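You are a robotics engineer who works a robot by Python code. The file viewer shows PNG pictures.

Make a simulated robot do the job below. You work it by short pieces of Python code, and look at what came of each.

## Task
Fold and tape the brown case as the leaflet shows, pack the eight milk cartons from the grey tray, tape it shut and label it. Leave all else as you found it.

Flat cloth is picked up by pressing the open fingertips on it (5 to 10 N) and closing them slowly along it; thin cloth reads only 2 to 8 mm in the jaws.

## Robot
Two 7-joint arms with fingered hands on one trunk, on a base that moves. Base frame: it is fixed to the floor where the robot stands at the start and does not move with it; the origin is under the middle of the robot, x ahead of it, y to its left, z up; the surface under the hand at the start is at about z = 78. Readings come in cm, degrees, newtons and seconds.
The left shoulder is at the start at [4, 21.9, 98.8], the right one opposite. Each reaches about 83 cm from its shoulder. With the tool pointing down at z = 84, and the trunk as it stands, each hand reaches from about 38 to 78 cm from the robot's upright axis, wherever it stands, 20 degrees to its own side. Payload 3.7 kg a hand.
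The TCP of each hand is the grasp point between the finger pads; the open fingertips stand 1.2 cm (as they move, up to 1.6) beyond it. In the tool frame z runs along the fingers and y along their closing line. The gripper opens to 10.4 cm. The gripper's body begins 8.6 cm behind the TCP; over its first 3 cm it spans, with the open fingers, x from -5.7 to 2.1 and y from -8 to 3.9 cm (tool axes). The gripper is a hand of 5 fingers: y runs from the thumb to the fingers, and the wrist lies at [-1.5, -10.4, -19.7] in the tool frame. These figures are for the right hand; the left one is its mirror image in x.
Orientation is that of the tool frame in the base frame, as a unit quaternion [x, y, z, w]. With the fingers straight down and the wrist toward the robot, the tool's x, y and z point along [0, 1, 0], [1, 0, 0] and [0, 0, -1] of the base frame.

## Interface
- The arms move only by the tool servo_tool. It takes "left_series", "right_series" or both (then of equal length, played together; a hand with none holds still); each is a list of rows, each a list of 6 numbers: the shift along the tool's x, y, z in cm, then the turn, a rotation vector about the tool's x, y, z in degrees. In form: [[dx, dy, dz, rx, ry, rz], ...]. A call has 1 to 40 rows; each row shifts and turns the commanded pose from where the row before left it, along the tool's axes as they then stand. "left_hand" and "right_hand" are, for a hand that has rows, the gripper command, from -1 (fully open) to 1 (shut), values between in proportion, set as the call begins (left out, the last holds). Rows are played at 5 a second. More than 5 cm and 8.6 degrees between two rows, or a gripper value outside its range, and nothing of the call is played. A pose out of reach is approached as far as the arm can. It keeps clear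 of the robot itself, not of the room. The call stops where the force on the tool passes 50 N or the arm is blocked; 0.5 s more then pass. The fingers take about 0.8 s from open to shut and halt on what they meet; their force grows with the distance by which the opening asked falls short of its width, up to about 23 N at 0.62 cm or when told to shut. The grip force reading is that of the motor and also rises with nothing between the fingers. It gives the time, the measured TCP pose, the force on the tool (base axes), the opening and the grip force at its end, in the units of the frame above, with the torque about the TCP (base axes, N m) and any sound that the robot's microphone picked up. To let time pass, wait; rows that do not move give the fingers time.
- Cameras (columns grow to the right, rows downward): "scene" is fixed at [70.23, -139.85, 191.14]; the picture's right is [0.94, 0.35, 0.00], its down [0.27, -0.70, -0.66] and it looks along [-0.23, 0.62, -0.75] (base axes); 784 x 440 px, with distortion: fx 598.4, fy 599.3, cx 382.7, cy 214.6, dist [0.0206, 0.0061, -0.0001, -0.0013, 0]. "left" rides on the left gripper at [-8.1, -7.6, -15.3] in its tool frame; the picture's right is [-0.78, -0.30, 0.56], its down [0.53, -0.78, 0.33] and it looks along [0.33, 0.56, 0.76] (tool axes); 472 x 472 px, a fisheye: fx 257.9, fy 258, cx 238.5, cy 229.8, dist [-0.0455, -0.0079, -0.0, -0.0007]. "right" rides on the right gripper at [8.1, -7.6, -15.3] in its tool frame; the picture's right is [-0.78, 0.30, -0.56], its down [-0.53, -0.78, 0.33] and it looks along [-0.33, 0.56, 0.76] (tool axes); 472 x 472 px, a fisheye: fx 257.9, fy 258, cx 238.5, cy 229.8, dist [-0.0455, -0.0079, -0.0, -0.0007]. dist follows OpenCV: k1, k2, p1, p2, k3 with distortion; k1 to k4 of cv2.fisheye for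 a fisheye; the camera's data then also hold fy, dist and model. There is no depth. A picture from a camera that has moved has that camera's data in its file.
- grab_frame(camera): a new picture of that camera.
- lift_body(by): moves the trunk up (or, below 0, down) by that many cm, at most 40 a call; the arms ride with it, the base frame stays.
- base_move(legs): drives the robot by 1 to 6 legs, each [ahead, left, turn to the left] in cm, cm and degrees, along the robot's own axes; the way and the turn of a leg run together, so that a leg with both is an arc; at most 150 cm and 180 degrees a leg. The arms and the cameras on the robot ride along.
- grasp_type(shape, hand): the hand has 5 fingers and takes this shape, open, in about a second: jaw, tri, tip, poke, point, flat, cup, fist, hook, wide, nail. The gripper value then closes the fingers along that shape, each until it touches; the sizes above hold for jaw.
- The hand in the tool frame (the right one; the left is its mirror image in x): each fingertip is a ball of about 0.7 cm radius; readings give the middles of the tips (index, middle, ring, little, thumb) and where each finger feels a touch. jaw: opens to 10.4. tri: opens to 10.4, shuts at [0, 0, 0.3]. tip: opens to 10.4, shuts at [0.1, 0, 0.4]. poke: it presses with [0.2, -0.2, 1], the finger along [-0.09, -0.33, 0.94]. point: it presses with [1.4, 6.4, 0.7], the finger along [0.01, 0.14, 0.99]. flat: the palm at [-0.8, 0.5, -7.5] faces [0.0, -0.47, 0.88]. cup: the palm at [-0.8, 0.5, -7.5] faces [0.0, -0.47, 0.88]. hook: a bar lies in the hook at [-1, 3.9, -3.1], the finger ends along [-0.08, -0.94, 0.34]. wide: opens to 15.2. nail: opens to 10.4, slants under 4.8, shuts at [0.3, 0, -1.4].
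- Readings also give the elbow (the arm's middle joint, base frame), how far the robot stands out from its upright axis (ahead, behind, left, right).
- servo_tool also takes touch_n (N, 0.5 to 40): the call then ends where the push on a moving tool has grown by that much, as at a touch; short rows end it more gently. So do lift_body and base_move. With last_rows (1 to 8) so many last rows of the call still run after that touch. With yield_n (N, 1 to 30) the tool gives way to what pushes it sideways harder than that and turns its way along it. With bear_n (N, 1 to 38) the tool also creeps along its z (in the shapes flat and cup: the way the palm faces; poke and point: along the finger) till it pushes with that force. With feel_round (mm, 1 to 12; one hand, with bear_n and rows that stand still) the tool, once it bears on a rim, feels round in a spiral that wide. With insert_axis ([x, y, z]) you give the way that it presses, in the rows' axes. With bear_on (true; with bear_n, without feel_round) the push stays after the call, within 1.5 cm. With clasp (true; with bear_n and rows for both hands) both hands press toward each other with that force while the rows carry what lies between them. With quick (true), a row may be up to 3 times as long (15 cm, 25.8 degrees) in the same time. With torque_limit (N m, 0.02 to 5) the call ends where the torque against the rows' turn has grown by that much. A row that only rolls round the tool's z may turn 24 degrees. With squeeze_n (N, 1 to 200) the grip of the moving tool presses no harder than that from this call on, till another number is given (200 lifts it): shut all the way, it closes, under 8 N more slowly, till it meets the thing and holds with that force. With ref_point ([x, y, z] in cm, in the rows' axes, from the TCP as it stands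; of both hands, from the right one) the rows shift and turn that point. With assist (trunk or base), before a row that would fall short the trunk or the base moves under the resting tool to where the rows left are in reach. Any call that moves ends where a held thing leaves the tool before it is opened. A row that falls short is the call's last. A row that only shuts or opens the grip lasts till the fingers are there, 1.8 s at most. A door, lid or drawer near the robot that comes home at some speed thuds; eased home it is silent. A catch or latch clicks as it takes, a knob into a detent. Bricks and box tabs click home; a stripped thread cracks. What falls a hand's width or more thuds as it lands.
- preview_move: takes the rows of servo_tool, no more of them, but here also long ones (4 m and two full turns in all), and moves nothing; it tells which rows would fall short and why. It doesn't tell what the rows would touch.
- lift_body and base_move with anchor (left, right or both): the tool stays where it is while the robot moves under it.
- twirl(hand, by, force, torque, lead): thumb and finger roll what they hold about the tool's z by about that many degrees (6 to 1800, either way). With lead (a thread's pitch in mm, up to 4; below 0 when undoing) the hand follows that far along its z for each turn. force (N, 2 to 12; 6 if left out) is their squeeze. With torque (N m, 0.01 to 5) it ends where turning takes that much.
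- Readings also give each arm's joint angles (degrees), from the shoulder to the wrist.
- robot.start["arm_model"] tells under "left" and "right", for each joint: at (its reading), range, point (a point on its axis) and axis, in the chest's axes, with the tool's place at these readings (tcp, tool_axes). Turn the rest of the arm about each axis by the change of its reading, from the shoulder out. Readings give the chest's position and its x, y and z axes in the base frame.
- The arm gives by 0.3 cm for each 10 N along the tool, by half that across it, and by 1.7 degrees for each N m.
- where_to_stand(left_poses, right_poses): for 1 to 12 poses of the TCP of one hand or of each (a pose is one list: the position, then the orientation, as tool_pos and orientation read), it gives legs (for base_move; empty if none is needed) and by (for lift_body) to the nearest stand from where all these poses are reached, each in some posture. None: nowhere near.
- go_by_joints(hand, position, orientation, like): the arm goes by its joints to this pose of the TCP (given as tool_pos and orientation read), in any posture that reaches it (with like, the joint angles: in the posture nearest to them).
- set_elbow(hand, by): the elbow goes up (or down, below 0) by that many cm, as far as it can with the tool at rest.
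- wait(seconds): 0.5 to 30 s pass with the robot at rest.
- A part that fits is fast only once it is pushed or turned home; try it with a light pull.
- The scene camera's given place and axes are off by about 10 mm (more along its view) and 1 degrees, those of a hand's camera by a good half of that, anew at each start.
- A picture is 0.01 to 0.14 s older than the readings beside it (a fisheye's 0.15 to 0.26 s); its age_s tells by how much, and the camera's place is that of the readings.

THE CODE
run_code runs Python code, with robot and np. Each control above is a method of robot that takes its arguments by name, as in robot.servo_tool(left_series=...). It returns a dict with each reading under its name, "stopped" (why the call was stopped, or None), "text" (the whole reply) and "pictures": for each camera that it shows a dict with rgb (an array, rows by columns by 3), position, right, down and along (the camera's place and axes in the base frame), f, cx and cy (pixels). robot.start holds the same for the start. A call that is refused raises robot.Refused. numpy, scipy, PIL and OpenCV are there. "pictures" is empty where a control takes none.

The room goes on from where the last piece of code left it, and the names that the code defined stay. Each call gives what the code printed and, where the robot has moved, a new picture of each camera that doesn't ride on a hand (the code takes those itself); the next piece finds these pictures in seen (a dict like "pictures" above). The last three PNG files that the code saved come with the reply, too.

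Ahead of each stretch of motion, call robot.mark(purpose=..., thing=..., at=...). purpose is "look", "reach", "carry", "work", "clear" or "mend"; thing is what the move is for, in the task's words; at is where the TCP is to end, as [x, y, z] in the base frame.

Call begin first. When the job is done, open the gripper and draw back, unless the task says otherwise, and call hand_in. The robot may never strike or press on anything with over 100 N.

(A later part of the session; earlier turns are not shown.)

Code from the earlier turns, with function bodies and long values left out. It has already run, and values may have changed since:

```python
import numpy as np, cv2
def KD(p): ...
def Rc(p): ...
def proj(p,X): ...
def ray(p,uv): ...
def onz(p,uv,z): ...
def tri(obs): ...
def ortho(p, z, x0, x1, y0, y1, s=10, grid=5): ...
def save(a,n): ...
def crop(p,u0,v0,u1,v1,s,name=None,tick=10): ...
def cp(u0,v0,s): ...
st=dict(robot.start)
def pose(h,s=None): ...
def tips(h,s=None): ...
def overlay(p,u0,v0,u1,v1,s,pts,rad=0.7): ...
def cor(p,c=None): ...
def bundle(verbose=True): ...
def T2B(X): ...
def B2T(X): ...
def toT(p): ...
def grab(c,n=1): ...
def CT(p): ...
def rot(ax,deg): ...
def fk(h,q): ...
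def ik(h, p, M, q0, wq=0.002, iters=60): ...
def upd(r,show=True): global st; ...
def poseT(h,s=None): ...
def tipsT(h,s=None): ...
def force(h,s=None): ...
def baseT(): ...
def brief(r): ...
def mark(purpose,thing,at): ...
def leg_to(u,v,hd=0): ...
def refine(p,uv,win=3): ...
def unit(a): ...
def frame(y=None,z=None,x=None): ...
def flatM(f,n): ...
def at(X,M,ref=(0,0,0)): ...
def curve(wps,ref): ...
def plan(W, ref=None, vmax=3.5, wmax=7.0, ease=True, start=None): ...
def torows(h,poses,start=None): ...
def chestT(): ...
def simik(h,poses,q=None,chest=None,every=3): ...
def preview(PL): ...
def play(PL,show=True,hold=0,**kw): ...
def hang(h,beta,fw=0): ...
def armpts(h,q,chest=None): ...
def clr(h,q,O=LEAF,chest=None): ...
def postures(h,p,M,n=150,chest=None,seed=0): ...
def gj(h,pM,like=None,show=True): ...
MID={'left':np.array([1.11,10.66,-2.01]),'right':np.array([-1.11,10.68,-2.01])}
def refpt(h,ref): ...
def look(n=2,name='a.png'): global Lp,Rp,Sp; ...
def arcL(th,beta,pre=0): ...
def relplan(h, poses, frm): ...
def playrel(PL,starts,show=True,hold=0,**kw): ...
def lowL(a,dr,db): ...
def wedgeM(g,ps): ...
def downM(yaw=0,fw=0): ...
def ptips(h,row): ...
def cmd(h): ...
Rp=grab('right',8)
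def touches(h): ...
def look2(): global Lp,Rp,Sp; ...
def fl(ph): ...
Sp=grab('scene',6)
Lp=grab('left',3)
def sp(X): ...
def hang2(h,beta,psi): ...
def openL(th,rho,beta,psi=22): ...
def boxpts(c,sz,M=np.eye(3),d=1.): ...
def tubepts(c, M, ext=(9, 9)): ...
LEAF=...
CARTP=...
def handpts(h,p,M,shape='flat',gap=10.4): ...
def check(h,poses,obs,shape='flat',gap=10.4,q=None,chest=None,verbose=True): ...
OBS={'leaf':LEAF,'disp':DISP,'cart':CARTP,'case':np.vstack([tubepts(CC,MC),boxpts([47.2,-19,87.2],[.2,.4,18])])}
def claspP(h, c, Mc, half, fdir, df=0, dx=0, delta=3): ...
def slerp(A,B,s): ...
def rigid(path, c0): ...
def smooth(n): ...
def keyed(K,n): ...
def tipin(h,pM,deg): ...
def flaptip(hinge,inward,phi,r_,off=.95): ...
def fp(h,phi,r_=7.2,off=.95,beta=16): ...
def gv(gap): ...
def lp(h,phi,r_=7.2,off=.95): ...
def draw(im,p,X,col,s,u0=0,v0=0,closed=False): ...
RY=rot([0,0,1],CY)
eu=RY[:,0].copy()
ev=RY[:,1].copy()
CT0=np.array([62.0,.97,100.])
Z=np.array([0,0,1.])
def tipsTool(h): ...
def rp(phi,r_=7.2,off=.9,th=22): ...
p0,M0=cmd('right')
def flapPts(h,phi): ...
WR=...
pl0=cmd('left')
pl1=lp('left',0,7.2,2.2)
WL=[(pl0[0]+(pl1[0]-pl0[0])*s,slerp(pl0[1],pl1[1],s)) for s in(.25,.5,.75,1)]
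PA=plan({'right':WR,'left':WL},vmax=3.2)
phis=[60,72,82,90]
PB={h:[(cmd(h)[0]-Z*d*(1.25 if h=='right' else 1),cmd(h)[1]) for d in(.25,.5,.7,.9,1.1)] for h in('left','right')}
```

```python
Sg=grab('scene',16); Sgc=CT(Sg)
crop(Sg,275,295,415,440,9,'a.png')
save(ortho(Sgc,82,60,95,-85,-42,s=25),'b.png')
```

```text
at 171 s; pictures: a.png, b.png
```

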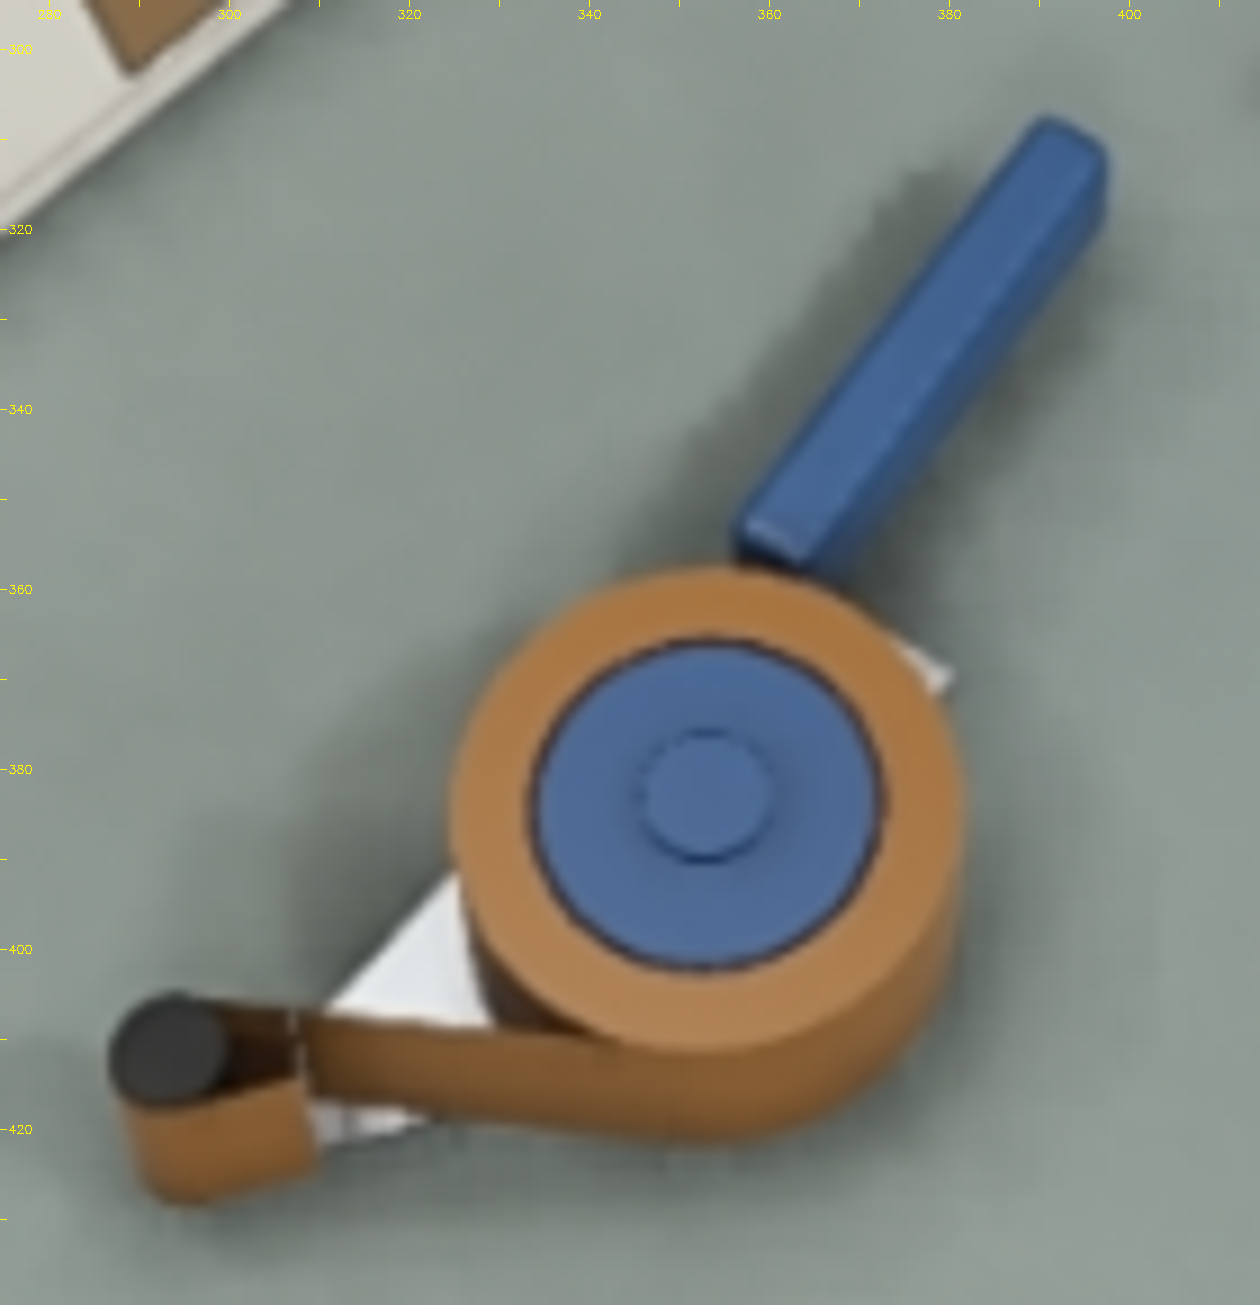

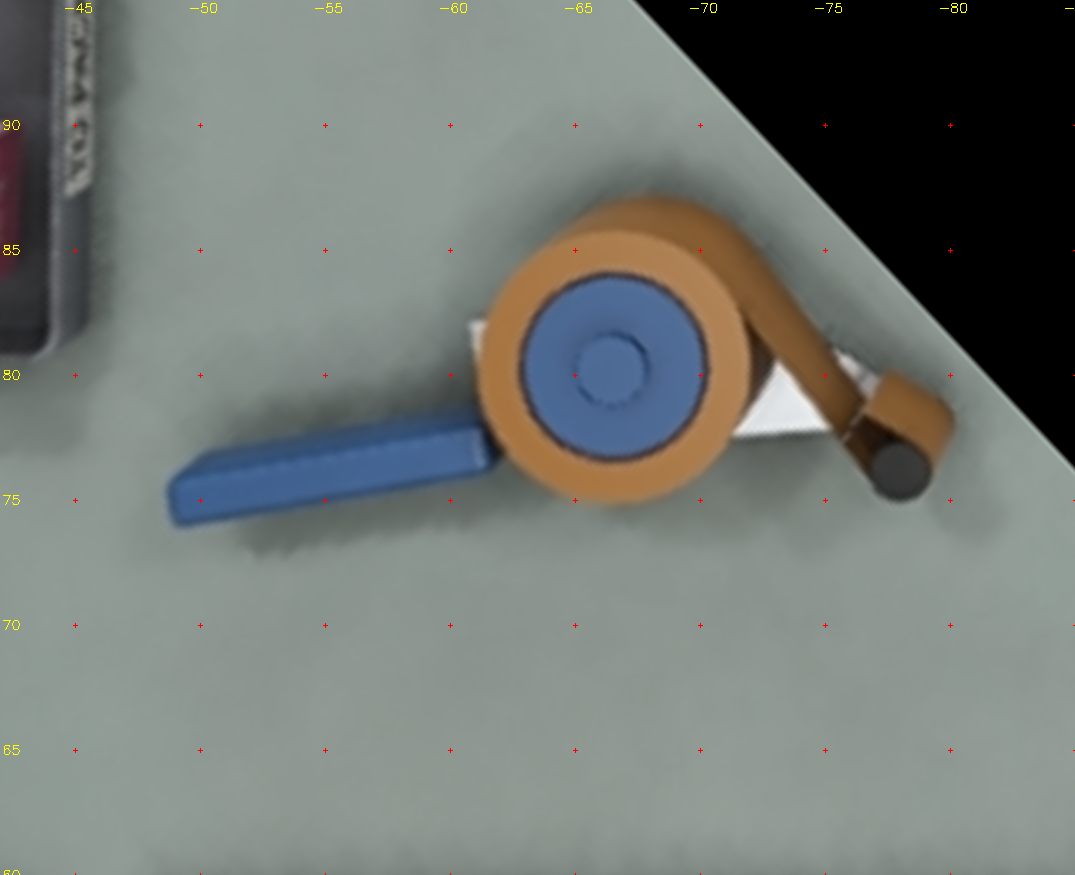

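```python
print(OBS.keys() if isinstance(OBS,dict) else type(OBS), LEAF.shape, LEAF.min(0), LEAF.max(0))
def chestAt(u,v,hd,z=122.9): return np.array([u,v,z]),rot([0,0,1],hd)
ga=unit([-.17,.985,0]); gb=unit([.985,.17,0]); GR=np.array([76.9,-78.3,80.8])
MG=np.c_[ga,gb,-Z]; PG=GR+21.2*ga+3.1*gb; print(PG)
def seq(A,B,n=8): return [(A[0]+(B[0]-A[0])*s,slerp(A[1],B[1],s)) for s in np.linspace(0,1,n+1)[1:]]
def ride(pM,b0,b1):
    Q=rot([0,0,1],b1[2]-b0[2]); return np.r_[b1[:2],0]+Q@(pM[0]-np.r_[b0[:2],0]),Q@pM[1]
b0=baseT(); pr=(cmd('right')[0]+[0,-4,11],RY@downM(0))
q0=simik('right',seq(cmd('right'),pr),every=0)
for b1 in[(8,-15,40),(8,-20,30),(8,-22,35),(8,-28,25),(8,-35,20),(8,-25,40),(8,-40,10)]:
    b1=np.array(b1,float); s=ride(pr,b0,b1); P=seq(s,(PG+12*Z,MG),12)+seq((PG+12*Z,MG),(PG,MG),4)
    print(b1,s[0].round()); check('right',P,{'leaf':LEAF,'cart':CARTP},'jaw',5,q=q0,chest=chestAt(*b1))
```

```text
dict_keys(['leaf', 'disp', 'cart', 'case']) (2352, 3) [ 37.6 -88.   78. ] [ 56.5 -46.3 104. ]
[ 76.35 -56.88  80.8 ]
[  8. -15.  40.] [ 54.  12. 111.]
right n 16 ik err 1.4 margin 0 q [  93   94 -147   60  164  -13  -53] el [ 45. -54. 121.] {'hand-table': (1.6, 15)}
[  8. -20.  30.] [ 59.  -1. 111.]
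right n 16 ik err 0.0 margin 25 q [  59   79 -102   61  121  -14  -15] el [ 43. -60. 119.] {'hand-table': (1.6, 15)}
[  8. -22.  35.] [ 57.   1. 111.]
right n 16 ik err 0.0 margin 22 q [  63   85 -112   67  119   -9   -9] el [ 45. -61. 120.] {'hand-table': (1.6, 15)}
[  8. -28.  25.] [ 60. -14. 111.]
right n 16 ik err 0.0 margin 25 q [ 62  70 -97  68  71 -21  32] el [ 43. -68. 117.] {'hand-table': (1.6, 15)}
[  8. -35.  20.] [ 61. -25. 111.]
right n 16 ik err 0.0 margin 25 q [ 64  57 -93  69  57 -30  44] el [ 44. -72. 115.] {'hand-table': (1.6, 15), 'arm-leaf': (4.4, 15)}
[  8. -25.  40.] [ 54.   2. 111.]
right n 16 ik err 0.0 margin 19 q [  68   91 -119   73   92   -6   21] el [ 46. -63. 122.] {'hand-table': (1.6, 15)}
[  8. -40.  10.] [ 62. -40. 111.]
right n 16 ik err 0.0 margin 26 q [ 66  36 -91  58  57 -35  40] el [ 43. -73. 112.] {'hand-table': (1.6, 15), 'arm-leaf': (1.8, 15)}
at 171 s; pictures: scene
```

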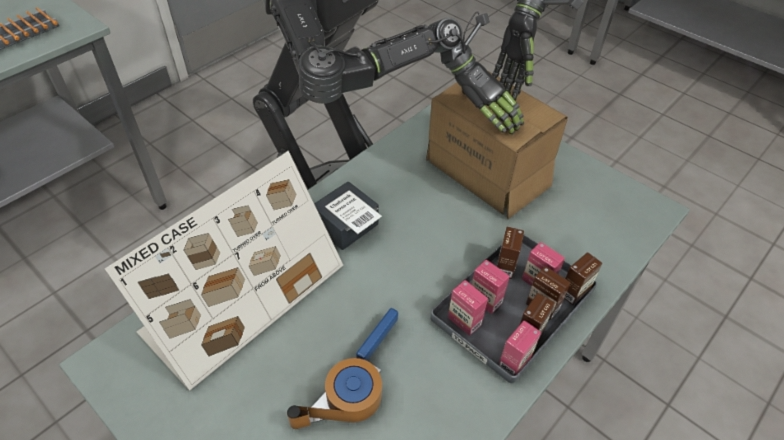

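```python
GOFF=(np.array([21.2,3.1,0.]),np.eye(3))   # the tool in the gun's frame
def gunM(E,d=None):
    d=-eu if d is None else d; t=np.radians(E); a=np.cos(t)*d+np.sin(t)*Z; b=-np.sin(t)*d+np.cos(t)*Z
    return np.c_[a,b,np.cross(a,b)]
def toolOf(X,G): return X+G@GOFF[0],G@GOFF[1]
def gunpts():
    P=[boxpts((22.7,3.1,0),(13,1.9,3.4))]
    for c,r_ in(((0,0),1.2),((10.5,6),5.4)):
        P.append(np.array([[c[0]+r_*np.cos(t),c[1]+r_*np.sin(t),z] for t in np.linspace(0,2*np.pi,int(r_*7)+4) for z in np.linspace(-2.5,2.6,5)]))
    P.append(np.array([[a,b,2.7] for a in np.arange(1,17.5,1) for b in np.linspace(.12*a,min(7,1.5+.8*a),4)]))
    return np.vstack(P)
GP=gunpts()
def tapepath(c,top,L=13.1,r_=1.2,down=5):
    K=[(L+r_,-down,88),(L+r_,-2,84),(L+r_,0,80),(L+r_*.7,r_*.7,78),(L,r_,75),(L-6,r_,66),(0,r_,56),(-L+6,r_,47),(-L,r_,40),(-L-r_,0,36),(-L-r_,-down,35),(-L-r_,-down,55)]
    return [toolOf(np.r_[c[:2],top]+x*eu+z*Z,gunM(E)) for x,z,E in K]
def palmP(X,psi,tilt=2):
    f=np.sin(np.radians(psi))*eu-np.cos(np.radians(psi))*ev; t=np.radians(tilt)
    return at(X,flatM(np.cos(t)*f-np.sin(t)*Z,-np.cos(t)*Z-np.sin(t)*f),MID['left'])
TP=tapepath(CT0,100.35)
top=np.r_[CT0[:2],100.35]
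LA=palmP(top-4*eu-4.5*ev+.7*Z,25); LB=palmP(top+2*eu+4.6*ev+.7*Z,25,8)
ql=simik('left',seq(cmd('left'),(LA[0]+10*Z,LA[1]),10),every=3)
for b1 in[(8,0,4),(5,-5,5),(3,0,0),(8,-10,18),(8,-15,25),(8,-22,33),(5,-8,10)]:
    ch=chestAt(*b1); print(b1)
    q=simik('right',seq(pr,TP[0],12),q=q0,chest=ch,every=0)
    P=[x for i in range(len(TP)-1) for x in seq(TP[i],TP[i+1],3)]
    check('right',P,{'leaf':LEAF},'jaw',2,q=q,chest=ch)
    check('left',seq((LA[0]+10*Z,LA[1]),LA,4)+seq(LA,LB,4),{},q=ql,chest=ch)
```

```text
left 0 [ 79  29 -72  86  98 -65 117] err 0.0 el [ 38.  38. 118.] wr [ 57.  17. 124.]
left 3 [ 75  34 -71  95  89 -56  77] err 0.0 el [ 36.  40. 117.] wr [ 54.  18. 122.]
left 6 [ 70  39 -70 103  87 -45  31] err 0.0 el [ 33.  43. 115.] wr [ 51.  20. 120.]
left 9 [ 63  44 -67 108  96 -40 -25] err 0.0 el [ 31.  45. 113.] wr [ 49.  22. 118.]
(8, 0, 4)
right n 33 ik err 1.3 margin 0 q [ -8  31 -32 144  14  -7  70] el [ 12. -37.  95.] {'arm-leaf': (4.5, 13)}
left n 8 ik err 0.0 margin 36 q [ 58  43 -64  84 110 -50 -55] el [ 30.  44. 111.] {}
(5, -5, 5)
right n 33 ik err 0.0 margin 3 q [ -2  18 -35 137  24 -14  55] el [ 12. -35.  92.] {'arm-leaf': (4.4, 13)}
left n 8 ik err 0.0 margin 46 q [ 60  40 -61  70 115 -58 -65] el [ 28.  38. 111.] {}
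(3, 0, 0)
right n 33 ik err 0.0 margin 6 q [  3  24 -31 134  57 -12  33] el [ 10. -34.  94.] {}
left n 8 ik err 0.0 margin 45 q [ 59  41 -61  74 112 -53 -60] el [ 29.  41. 111.] {}
(8, -10, 18)
right n 33 ik err 0.8 margin 0 q [ -8  19 -41 143 -38 -19 103] el [ 19. -39.  93.] {'arm-leaf': (-0.7, 13)}
left n 8 ik err 0.0 margin 47 q [ 65  26 -63  57 117 -67 -74] el [ 27.  32. 111.] {}
(8, -15, 25)
right n 33 ik err 0.0 margin 2 q [ -3  17 -47 140 -54 -28 114] el [ 24. -40.  92.] {'arm-leaf': (-2.7, 15)}
left n 8 ik err 0.0 margin 28 q [ 71  11 -63  30 119 -79 -88] el [ 28.  24. 114.] {}
(8, -22, 33)
right n 33 ik err 0.0 margin 9 q [ 18  21 -64 133 -65 -53 129] el [ 37. -41.  95.] {'arm-leaf': (-2.9, 18)}
left n 8 ik err 3.9 margin 6 q [ 75   3 -66  17 121 -84 -97] el [ 27.  13. 117.] {}
(5, -8, 10)
right n 33 ik err 0.0 margin 3 q [ -4  14 -35 138  11 -15  61] el [ 13. -35.  92.] {'arm-leaf': (3.0, 12)}
left n 8 ik err 0.0 margin 47 q [ 63  33 -61  60 117 -64 -71] el [ 27.  34. 111.] {}
at 171 s; pictures: scene
```

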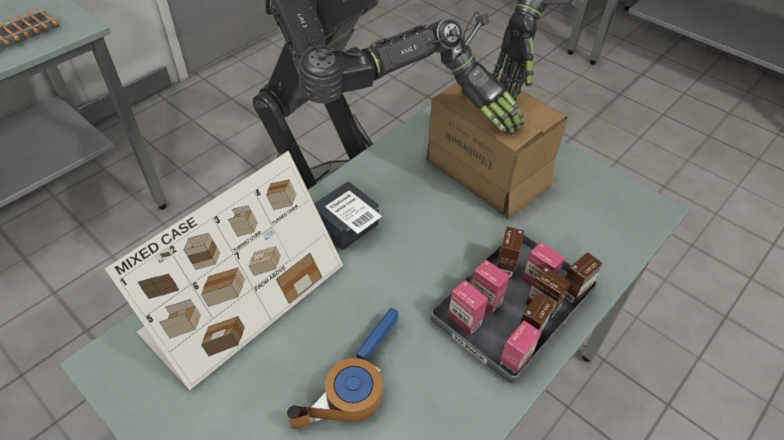

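```python
pl,Ml=cmd('left'); Xl=pl+Ml@MID['left']
LW=palmP(top-4*eu-2*ev+11*Z,25,15)
WL=[at(Xl+[0,.8,4],slerp(Ml,LW[1],.08),MID['left']),at(Xl+[-1,1,8.5],slerp(Ml,LW[1],.4),MID['left']),LW]
p0,M0=cmd('right'); MGb=rot([0,0,1],-21.7)@MG
WR=[(p0+[0,-1,4],slerp(M0,MGb,.1)),(p0+[0,-4,8],slerp(M0,MGb,.45)),(np.array([62,-14,110.5]),MGb)]
PA=plan({'left':WL,'right':WR},ref={'left':MID['left']},vmax=3.5,wmax=8)
print(len(PA['left'])); check('right',PA['right'],{'leaf':LEAF},'jaw',15); check('left',PA['left'],{})
print([ (np.linalg.norm(handpts('right',*a,'jaw',15.2)[0][:,None]-handpts('left',*b)[0][None],axis=2)).min().round(1) for a,b in zip(PA['right'],PA['left'])])
mark('clear','long bottom flaps of the case',WR[-1][0])
play(PA)
if not st['stopped']:
    mark('reach','tape gun',PG)
    upd(robot.grasp_type(shape='jaw',hand='right'),False)
    upd(robot.base_move(legs=[leg_to(7.6,-27,26)]))
    print(baseT())
look(2)
```

```text
22
right n 22 ik err 0.0 margin 23 q [ 94  43 -83 108  60 -92  78] el [ 40. -40. 126.] {}
left n 22 ik err 0.0 margin 32 q [ 71  44 -64 107  94 -58 -18] el [ 32.  44. 116.] {}
[np.float64(6.8), np.float64(8.0), np.float64(8.5), np.float64(8.4), np.float64(8.2), np.float64(7.7), np.float64(7.5), np.float64(7.4), np.float64(7.6), np.float64(8.0), np.float64(8.5), np.float64(9.1), np.float64(9.7), np.float64(10.3), np.float64(10.5), np.float64(10.7), np.float64(11.0), np.float64(11.2), np.float64(11.5), np.float64(11.8), np.float64(12.1), np.float64(12.2)]
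t 176.7 stopped: None
  left p [ 53.44   8.29 106.98] y [ 0.33 -0.92  0.23] z [ 0.08 -0.22 -0.97] F [-0.66 -0.49  0.2 ] T [ 0.01  0.01 -0.02] gap 9.62 gf 0.1 q [ 70  44 -63 107  94 -58 -18] el [ 31.  44. 116.]
  right p [ 62.07 -14.   110.4 ] y [ 0.98 -0.21 -0.  ] z [-0.    0.01 -1.  ] F [ 0.25  0.43 -0.4 ] T [-0.01  0.05 -0.03] gap 15.21 gf 0.1 q [ 94  43 -82 108  59 -92  78] el [ 39. -40. 125.]
  | left joints allow a turn about the tool's z of: [160.0, -170.0]
  | right joints allow a turn about the tool's z of: [130.0, -160.0]
  | stops so far: 1
t 180.0 stopped: None
  left p [ 46.61  -1.15 106.99] y [ 0.65 -0.73  0.23] z [ 0.15 -0.17 -0.97] F [ 0.35 -0.07 -0.4 ] T [ 0.02 -0.02  0.03] gap 9.62 gf 0.1 q [ 70  44 -63 107  94 -58 -18] el [ 13.  24. 116.]
  right p [ 62.94 -18.67 110.34] y [ 0.98  0.17 -0.  ] z [-0.  0. -1.] F [ 0.75 -0.23 -0.9 ] T [-0.04  0.02  0.02] gap 9.91 gf 0.2 q [ 94  43 -82 108  59 -92  78] el [ 52. -51. 125.]
  | stops so far: 1
[  7.07 -26.    26.4 ]
at 180 s; pictures: scene, a.png
```

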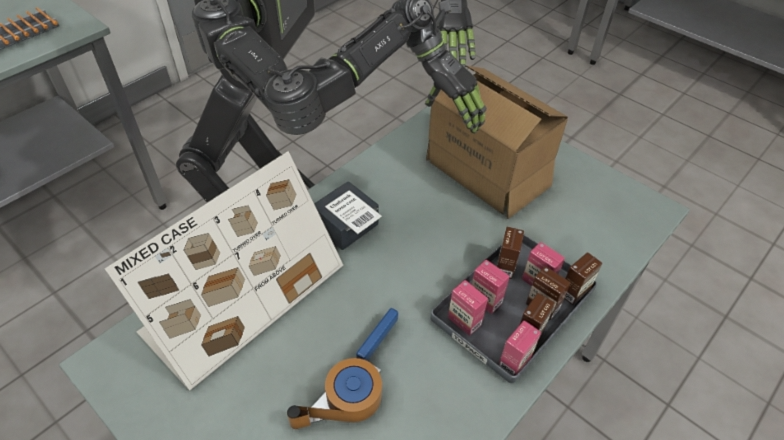

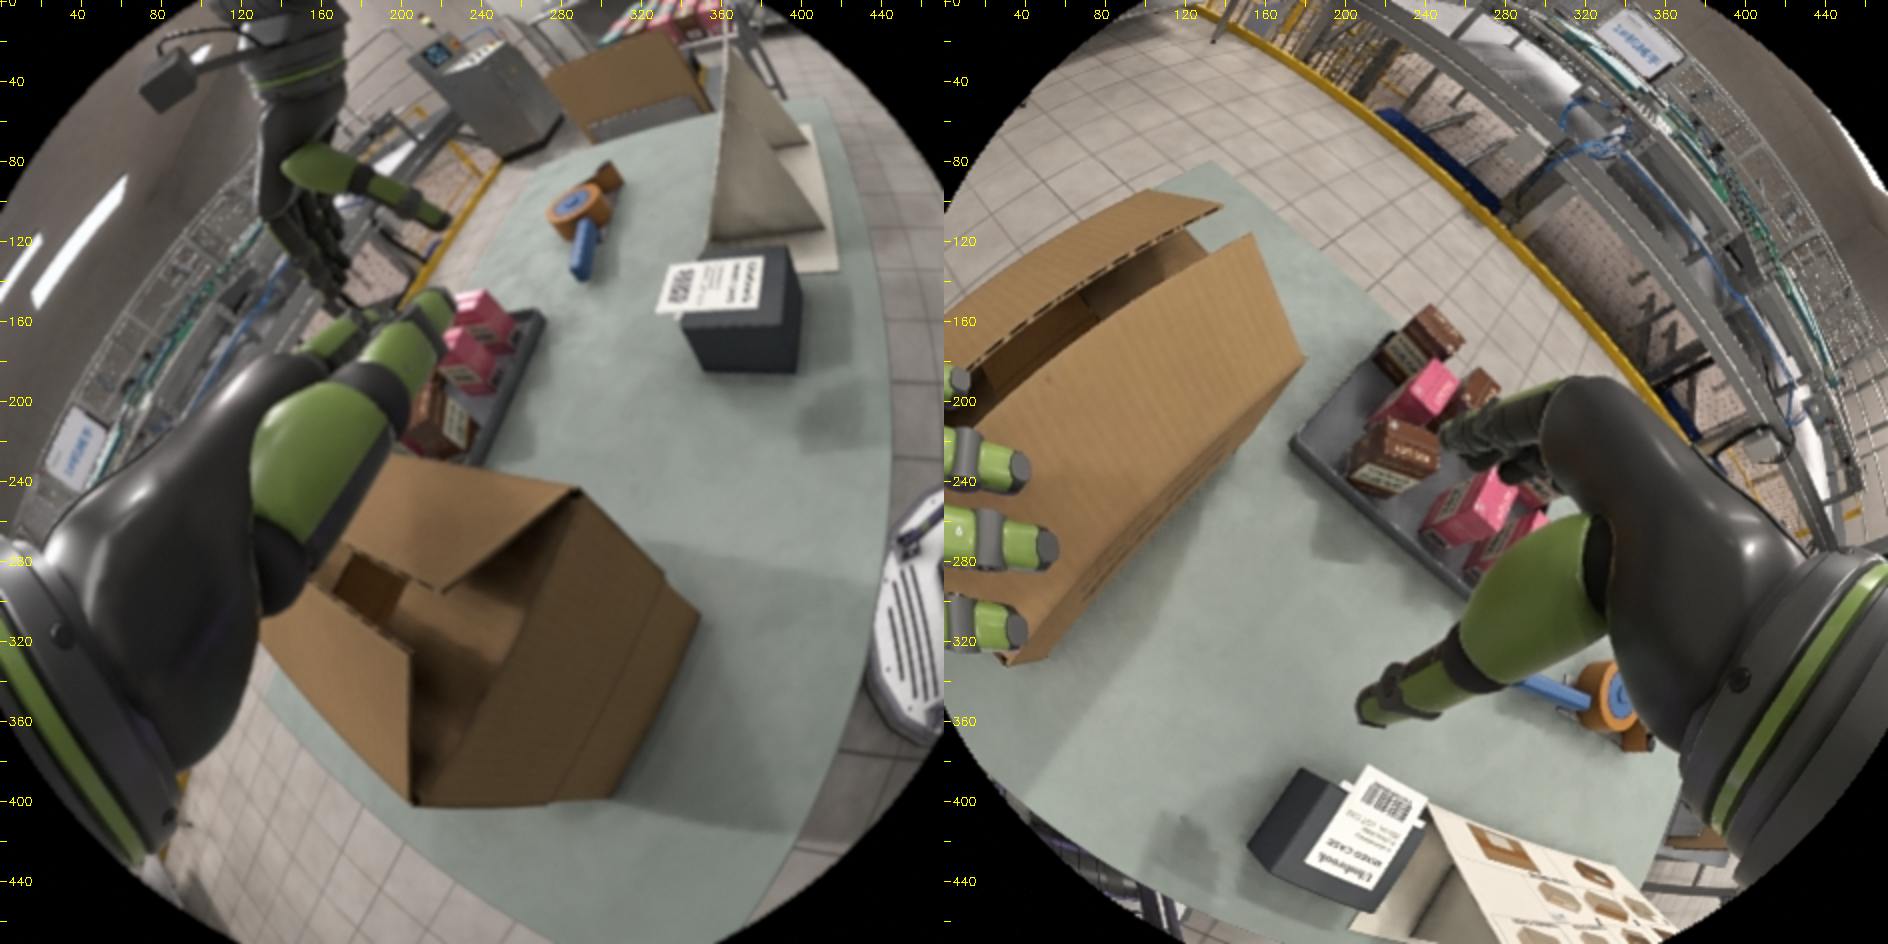

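```python
PA=plan({'right':[(np.array([70,-40,103]),MG),(PG+[0,1.5,9],MG)]},vmax=4.2)
check('right',PA['right']+seq(PA['right'][-1],(PG,MG),3),{'leaf':LEAF,'cart':CARTP},'jaw',6)
preview(PA)
```

```text
right n 16 ik err 0.0 margin 24 q [ 61  72 -98  66  81 -18  23] el [ 43. -66. 118.] {'hand-table': (1.6, 15)}
every row is in reach
right fingertips at the last pose, as now bent (base frame): [[54.9, -81.3, 89.5], [54.6, -82.9, 89.4], [54.3, -84.5, 89.8], [53.7, -86.0, 91.7], [43.3, -79.2, 89.6]]
at 180 s; pictures: scene
```

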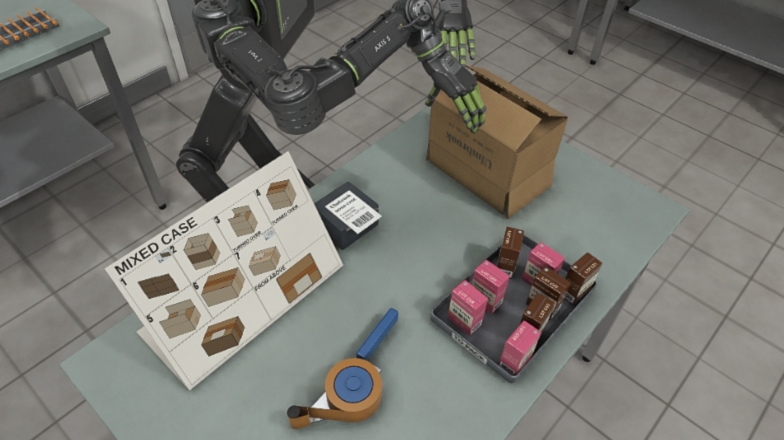

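```python
Lg0,Rg0=CT(Lp),CT(Rp)
mark('reach','tape gun',PG)
play(PA,right_hand=gv(5.5))
look(3)
Rg1=CT(Rp)
im=crop(Rp,140,200,400,460,4)
GG=np.c_[ga,gb,-Z]
def drawgun(im,p,X,G,s,u0=0,v0=0):
    for c in(-1.7,1.7):
        draw(im,p,[X+G@np.array(x) for x in[(16.2,2.15,c),(29.2,2.15,c),(29.2,4.05,c),(16.2,4.05,c)]],(255,0,0) if c<0 else (255,255,0),s,u0,v0,True)
    for cc,r_ in(((0,0),1.2),((10.5,6),5.4)):
        for c in(-2.5,2.4):
            draw(im,p,[X+G@np.array([cc[0]+r_*np.cos(t),cc[1]+r_*np.sin(t),c]) for t in np.linspace(0,2*np.pi,20)],(0,255,0) if c<0 else (0,255,255),s,u0,v0)
drawgun(im,Rg1,GR,GG,4,140,200); save(im,'b.png')
```

```text
t 183.1 stopped: None
  left p [ 46.63  -1.11 106.97] y [ 0.65 -0.73  0.23] z [ 0.15 -0.17 -0.97] F [ 0.88 -0.28  0.2 ] T [0.02 0.03 0.02] gap 9.62 gf 0.2 q [ 70  44 -63 107  94 -58 -18] el [ 13.  24. 116.]
  right p [ 76.41 -55.48  89.5 ] y [ 0.98  0.18 -0.  ] z [-0.  0. -1.] F [ 0.49 -0.66 -0.1 ] T [ 0.02 -0.   -0.02] gap 5.43 gf 0.0 q [ 65  80 -87  79  74 -34  25] el [ 41. -68. 120.]
  | right joints allow a turn about the tool's z of: [130.0, 0.0]
  | stops so far: 1
at 183 s; pictures: scene, a.png, b.png
```

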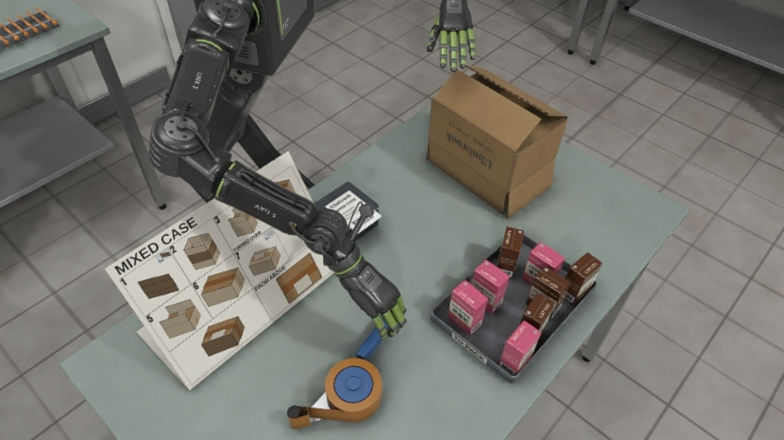

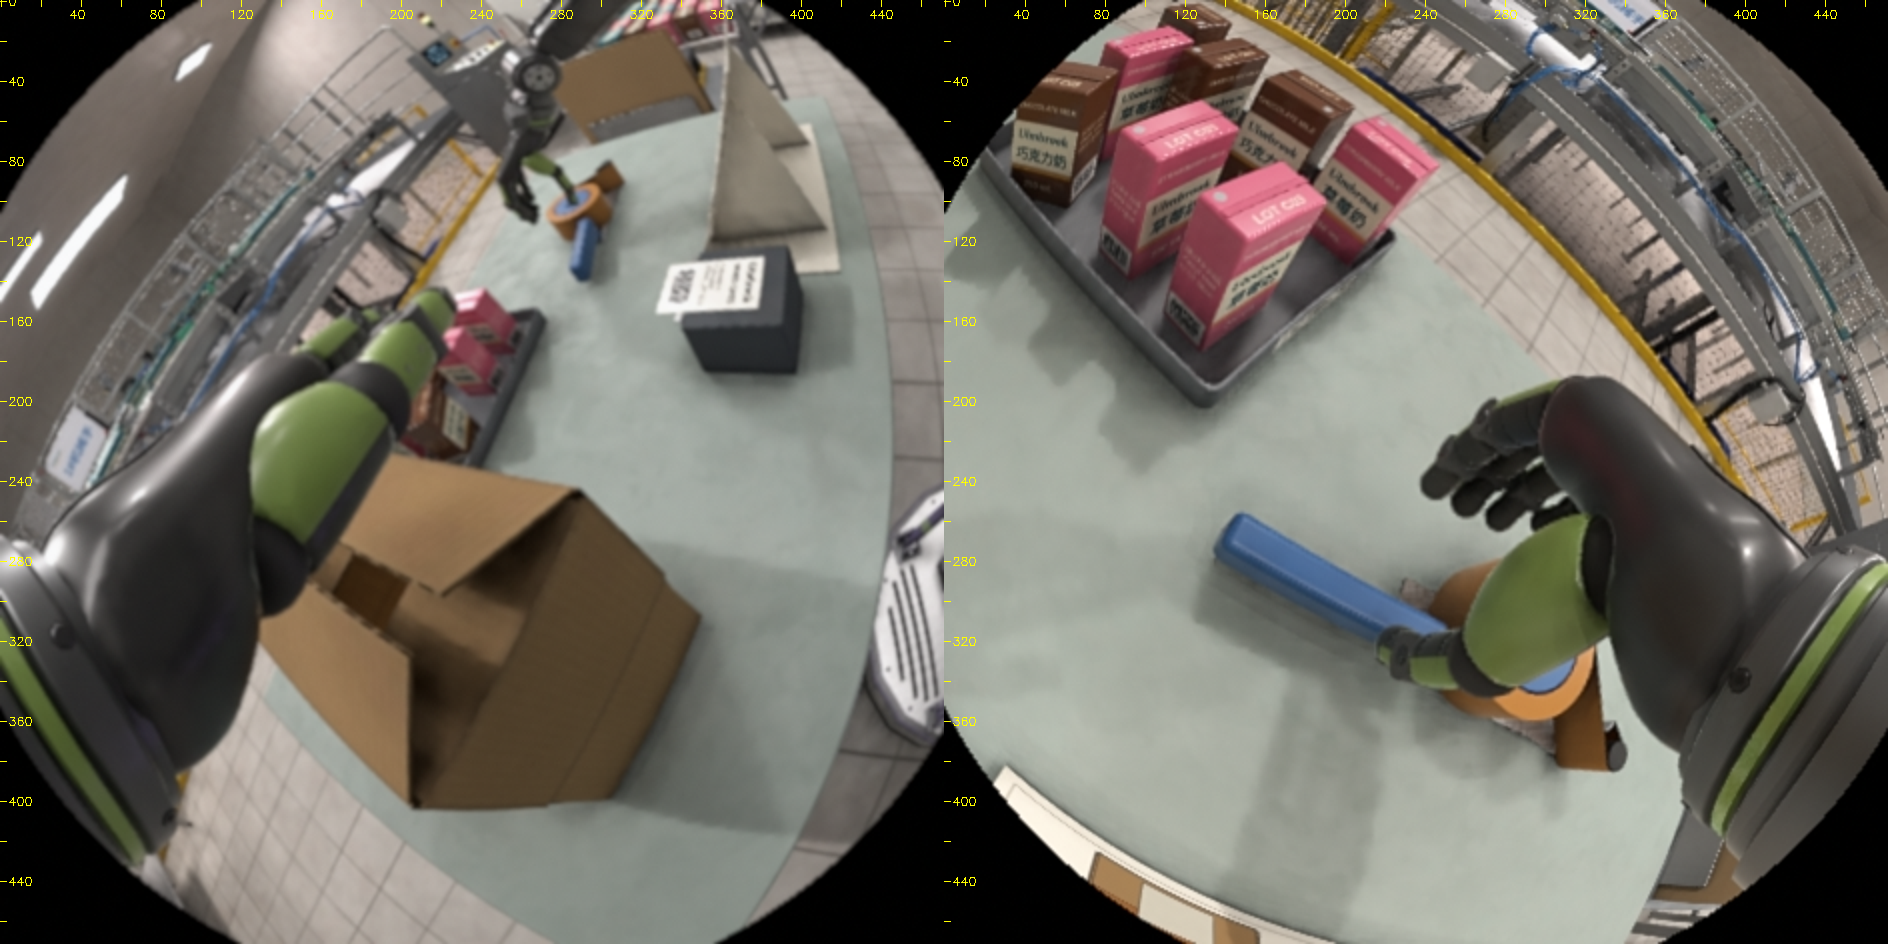

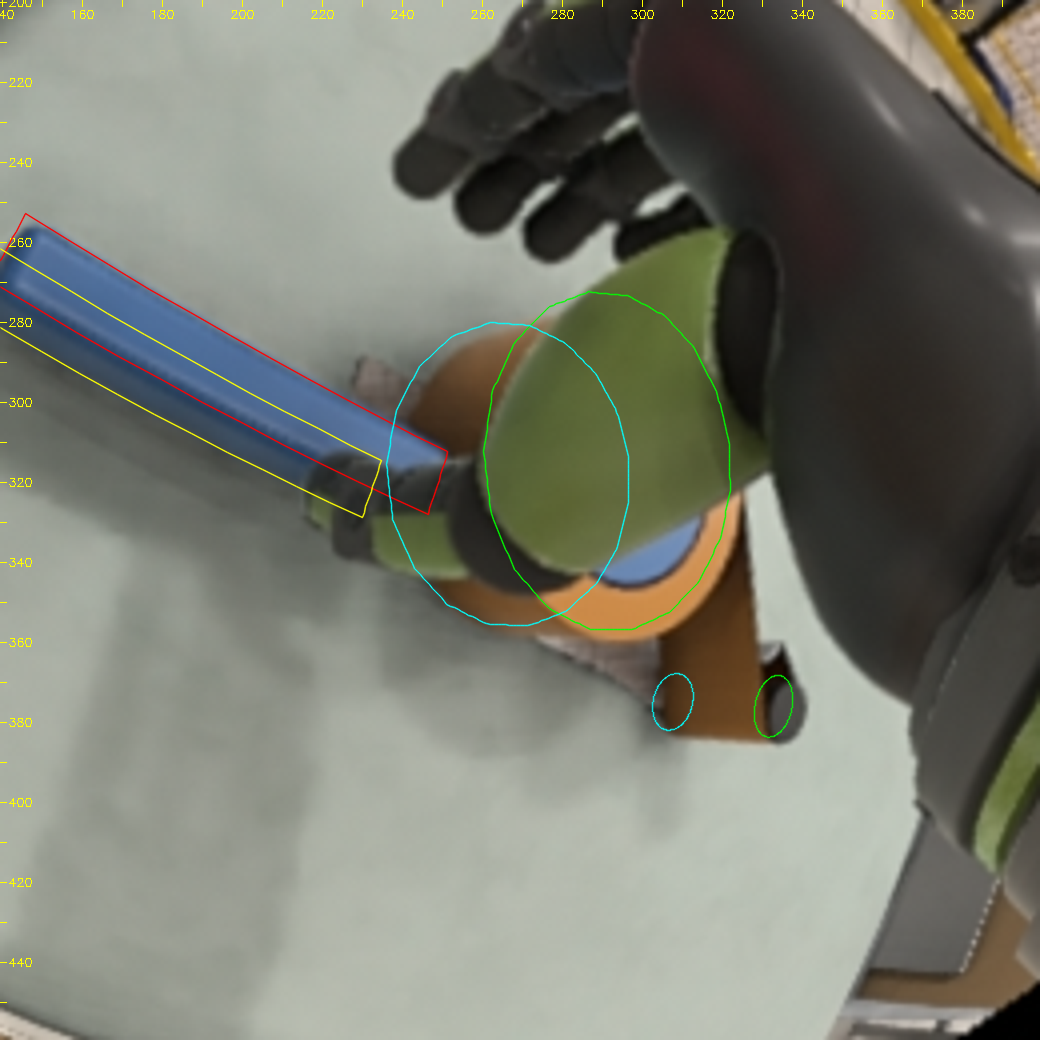

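```python
a=crop(Rg1,120,240,260,340,7); b=crop(Rg1,280,330,360,400,10)
save(np.hstack([a,b]),'a.png')
a=crop(Lg0,265,70,325,150,10); b=crop(Rg0,275,320,365,400,10)
save(np.hstack([a,b]),'b.png')
Sx=cp(275,295,9)
print('roller top',tri([(Sgc,Sx(168,1051)),(Rg1,(336.3,376.5))]))
```

```text
roller top (array([ 76.85, -78.41,  83.87]), [0.01, 0.01])
at 183 s; pictures: a.png, b.png
```

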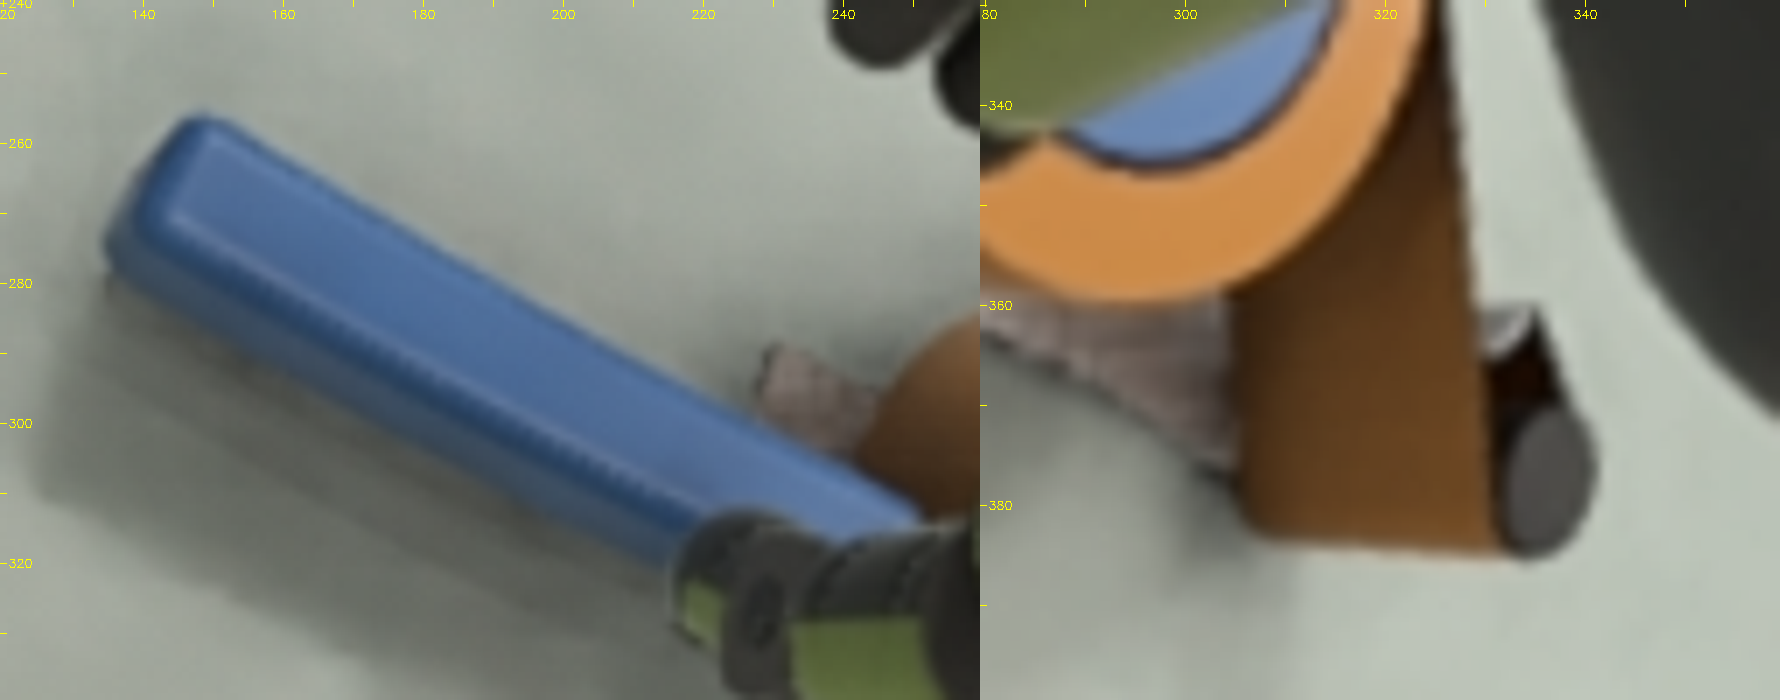

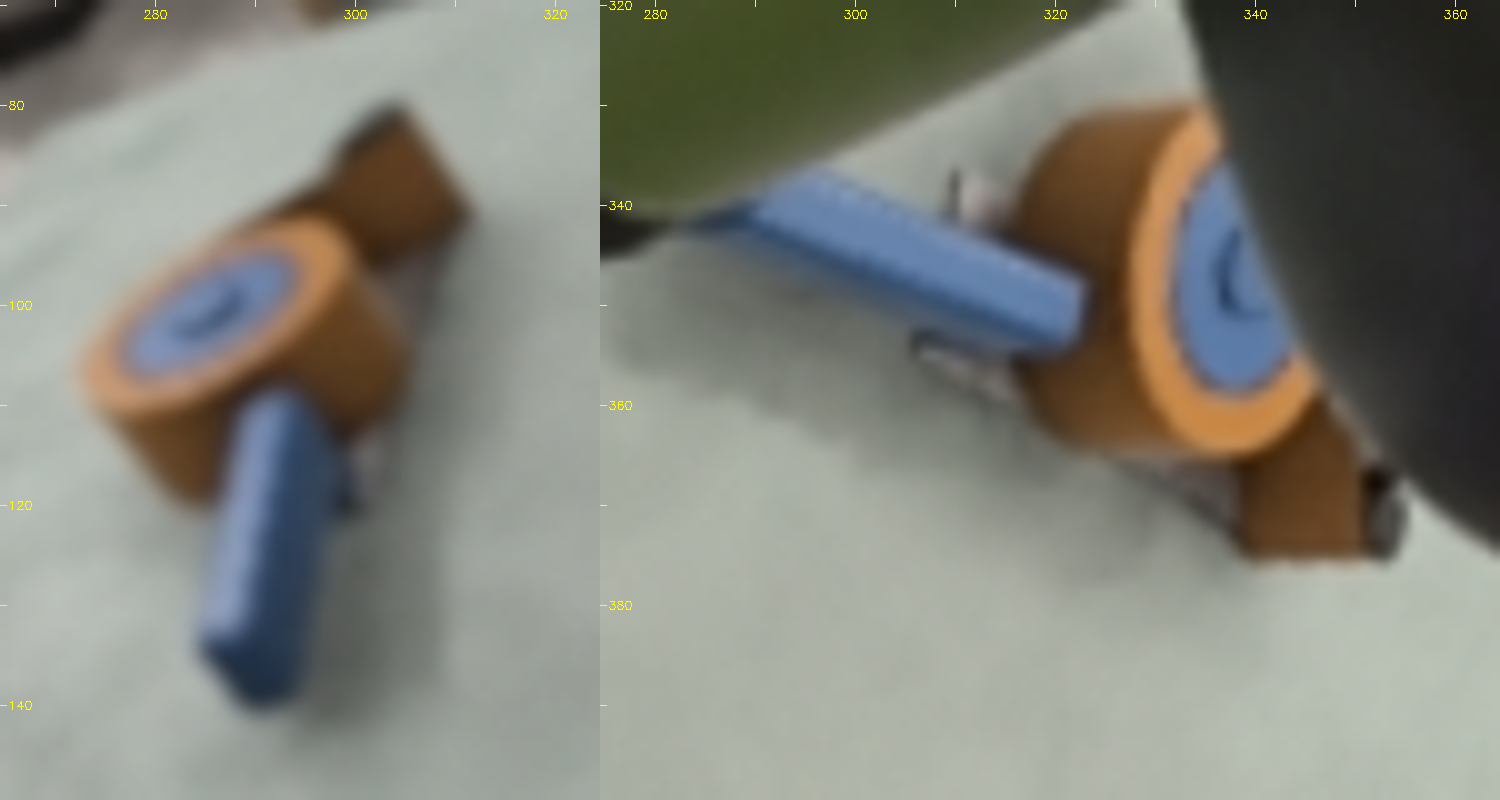

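```python
tl=tri([(Sgc,Sx(1068,137)),(Rg1,(145.3,263.3)),(Lg0,(286.5,133.5))]); print('tail',tl)
hd=tri([(Sgc,Sx(775,540)),(Rg0,(321.8,350.2)),(Lg0,(290.5,109))]); print('head',hd)
print('hub',tri([(Sgc,Sx(706,795)),(Rg0,(338.8,346.5)),(Lg0,(285,99.5))]))
print('roller',tri([(Sgc,Sx(168,1051)),(Rg1,(336.3,376.5)),(Rg0,(353,370.5)),(Lg0,(300.5,82))]))
print('blade',tri([(Sgc,Sx(303,1080)),(Rg1,(334.7,360.3))]))
print('plate corner',tri([(Sgc,Sx(953,675)),(Rg1,(229.5,288.5)),(Rg0,(310,336.3))]))
print('plate corner2',onz(Rg0,(305.5,353.5),78.2), onz(Rg1,[(304,376),(281,363)],78.1))
d=hd[0]-tl[0]; print(d,np.degrees(np.arctan2(d[0],-d[1])))
zt=tl[0][2]
print(onz(Rg1,[(152,257.2),(200,285.3),(250,311)],zt-.15), onz(Rg1,[(145,272.3),(180,294),(214,313)],zt-.15))
```

```text
tail (array([ 75.07, -49.25,  82.28]), [0.2, 0.2, 0.23])
head (array([ 77.35, -61.42,  82.71]), [0.03, 0.09, 0.12])
hub (array([ 80.84, -67.01,  83.77]), [0.02, 0.02, 0.04])
roller (array([ 77.11, -78.21,  83.77]), [0.34, 0.33, 0.04, 0.65])
blade (array([ 79.07, -76.95,  83.62]), [0.12, 0.12])
plate corner (array([ 80.88, -59.54,  78.46]), [0.06, 0.1, 0.05])
plate corner2 [[ 75.91 -60.49  78.2 ]] [[ 76.53 -77.9   78.1 ]
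 [ 76.47 -72.32  78.1 ]]
[  2.28 -12.17   0.43] 10.615273057018651
[[ 76.14 -49.58  82.13]
 [ 77.12 -55.14  82.13]
 [ 78.34 -61.62  82.13]] [[ 74.48 -49.94  82.13]
 [ 75.03 -53.91  82.13]
 [ 75.62 -57.97  82.13]]
at 183 s; pictures: none, as the robot has not moved
```

```python
ga=np.array([-np.sin(np.radians(10)),np.cos(np.radians(10)),0]); gb=np.array([ga[1],-ga[0],0]); GG=np.c_[ga,gb,-Z]; GR=np.array([76.9,-78.35,81.1])
GR0,GG0=GR.copy(),GG.copy()
Mo=rot([0,1,0],6); print('little tip',Mo@np.array([-4.2,1,-1.2]))
GOFF=(np.array([21.5,3.35,0.]),Mo)
PGr=toolOf(GR,GG); print(PGr)
PA=plan({'right':[(PGr[0]+4*Z,PGr[1]),PGr]},vmax=2.0,wmax=4)
check('right',PA['right'],{'leaf':LEAF},'jaw',5)
mark('reach','tape gun',PGr[0])
play(PA,touch_n=6,right_hand=gv(4.8))
if not st['stopped']:
    upd(robot.servo_tool(right_series=[[0.]*6]*4,right_hand=1.0))
    print(tipsTool('right'))
look(3)
```

```text
little tip [-4.3   1.   -0.75]
(array([ 76.47, -56.59,  81.1 ]), array([[-0.17,  0.98, -0.02],
       [ 0.98,  0.17,  0.1 ],
       [ 0.1 ,  0.  , -0.99]]))
right n 6 ik err 0.0 margin 59 q [ 54  72 -87  62 103 -20   1] el [ 42. -66. 116.] {'hand-table': (1.8, 5)}
t 187.7 stopped: None
  left p [ 46.64  -1.12 106.98] y [ 0.65 -0.73  0.23] z [ 0.15 -0.17 -0.97] F [ 0.06 -0.41  0.  ] T [-0.01 -0.   -0.04] gap 9.62 gf 0.0 q [ 71  44 -63 107  95 -59 -18] el [ 13.  24. 115.]
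  right p [ 76.42 -56.7   80.99] y [ 0.99  0.17 -0.  ] z [-0.02  0.11 -0.99] F [0.05 0.13 0.2 ] T [ 0.01 -0.02  0.03] gap 4.87 gf 0.1 q [ 58  73 -93  64 103 -19   2] el [ 42. -66. 117.]
  | right joints allow a turn about the tool's z of: [0.0, 0.0]
  | stops so far: 1
t 190.0 stopped: None
  left p [ 46.62  -1.08 107.1 ] y [ 0.65 -0.73  0.23] z [ 0.15 -0.17 -0.97] F [-0.27  0.65 -0.5 ] T [ 0.02 -0.01 -0.02] gap 9.62 gf 0.1 q [ 71  44 -63 107  95 -59 -18] el [ 13.  24. 115.]
  right p [ 76.42 -56.66  80.97] y [ 0.98  0.17 -0.  ] z [-0.02  0.11 -0.99] F [1.28 0.32 0.  ] T [0.01 0.02 0.12] gap 1.54 gf 23.3 q [ 58  73 -93  64 103 -19   2] el [ 42. -66. 117.]
  | left_mean force: [0.04, 0.08, -0.08]
  | right_mean force: [0.33, 0.12, 0.0]
  | right_touch: [[0.47, 0.92, 0.37], [-1.12, 0.81, 0.34], [-2.85, 0.74, 0.05], [-4.27, 0.63, -1.09], [0.0, -1.39, 0.13]]
  | right joints allow a turn about the tool's z of: [0.0, 0.0]
  | stops so far: 1
[[ 0.47  1.29  0.42]
 [-1.08  1.24  0.25]
 [-2.84  1.25  0.02]
 [-4.27  1.1  -1.22]
 [ 0.12 -1.83  0.19]]
at 190 s; pictures: scene, a.png
```

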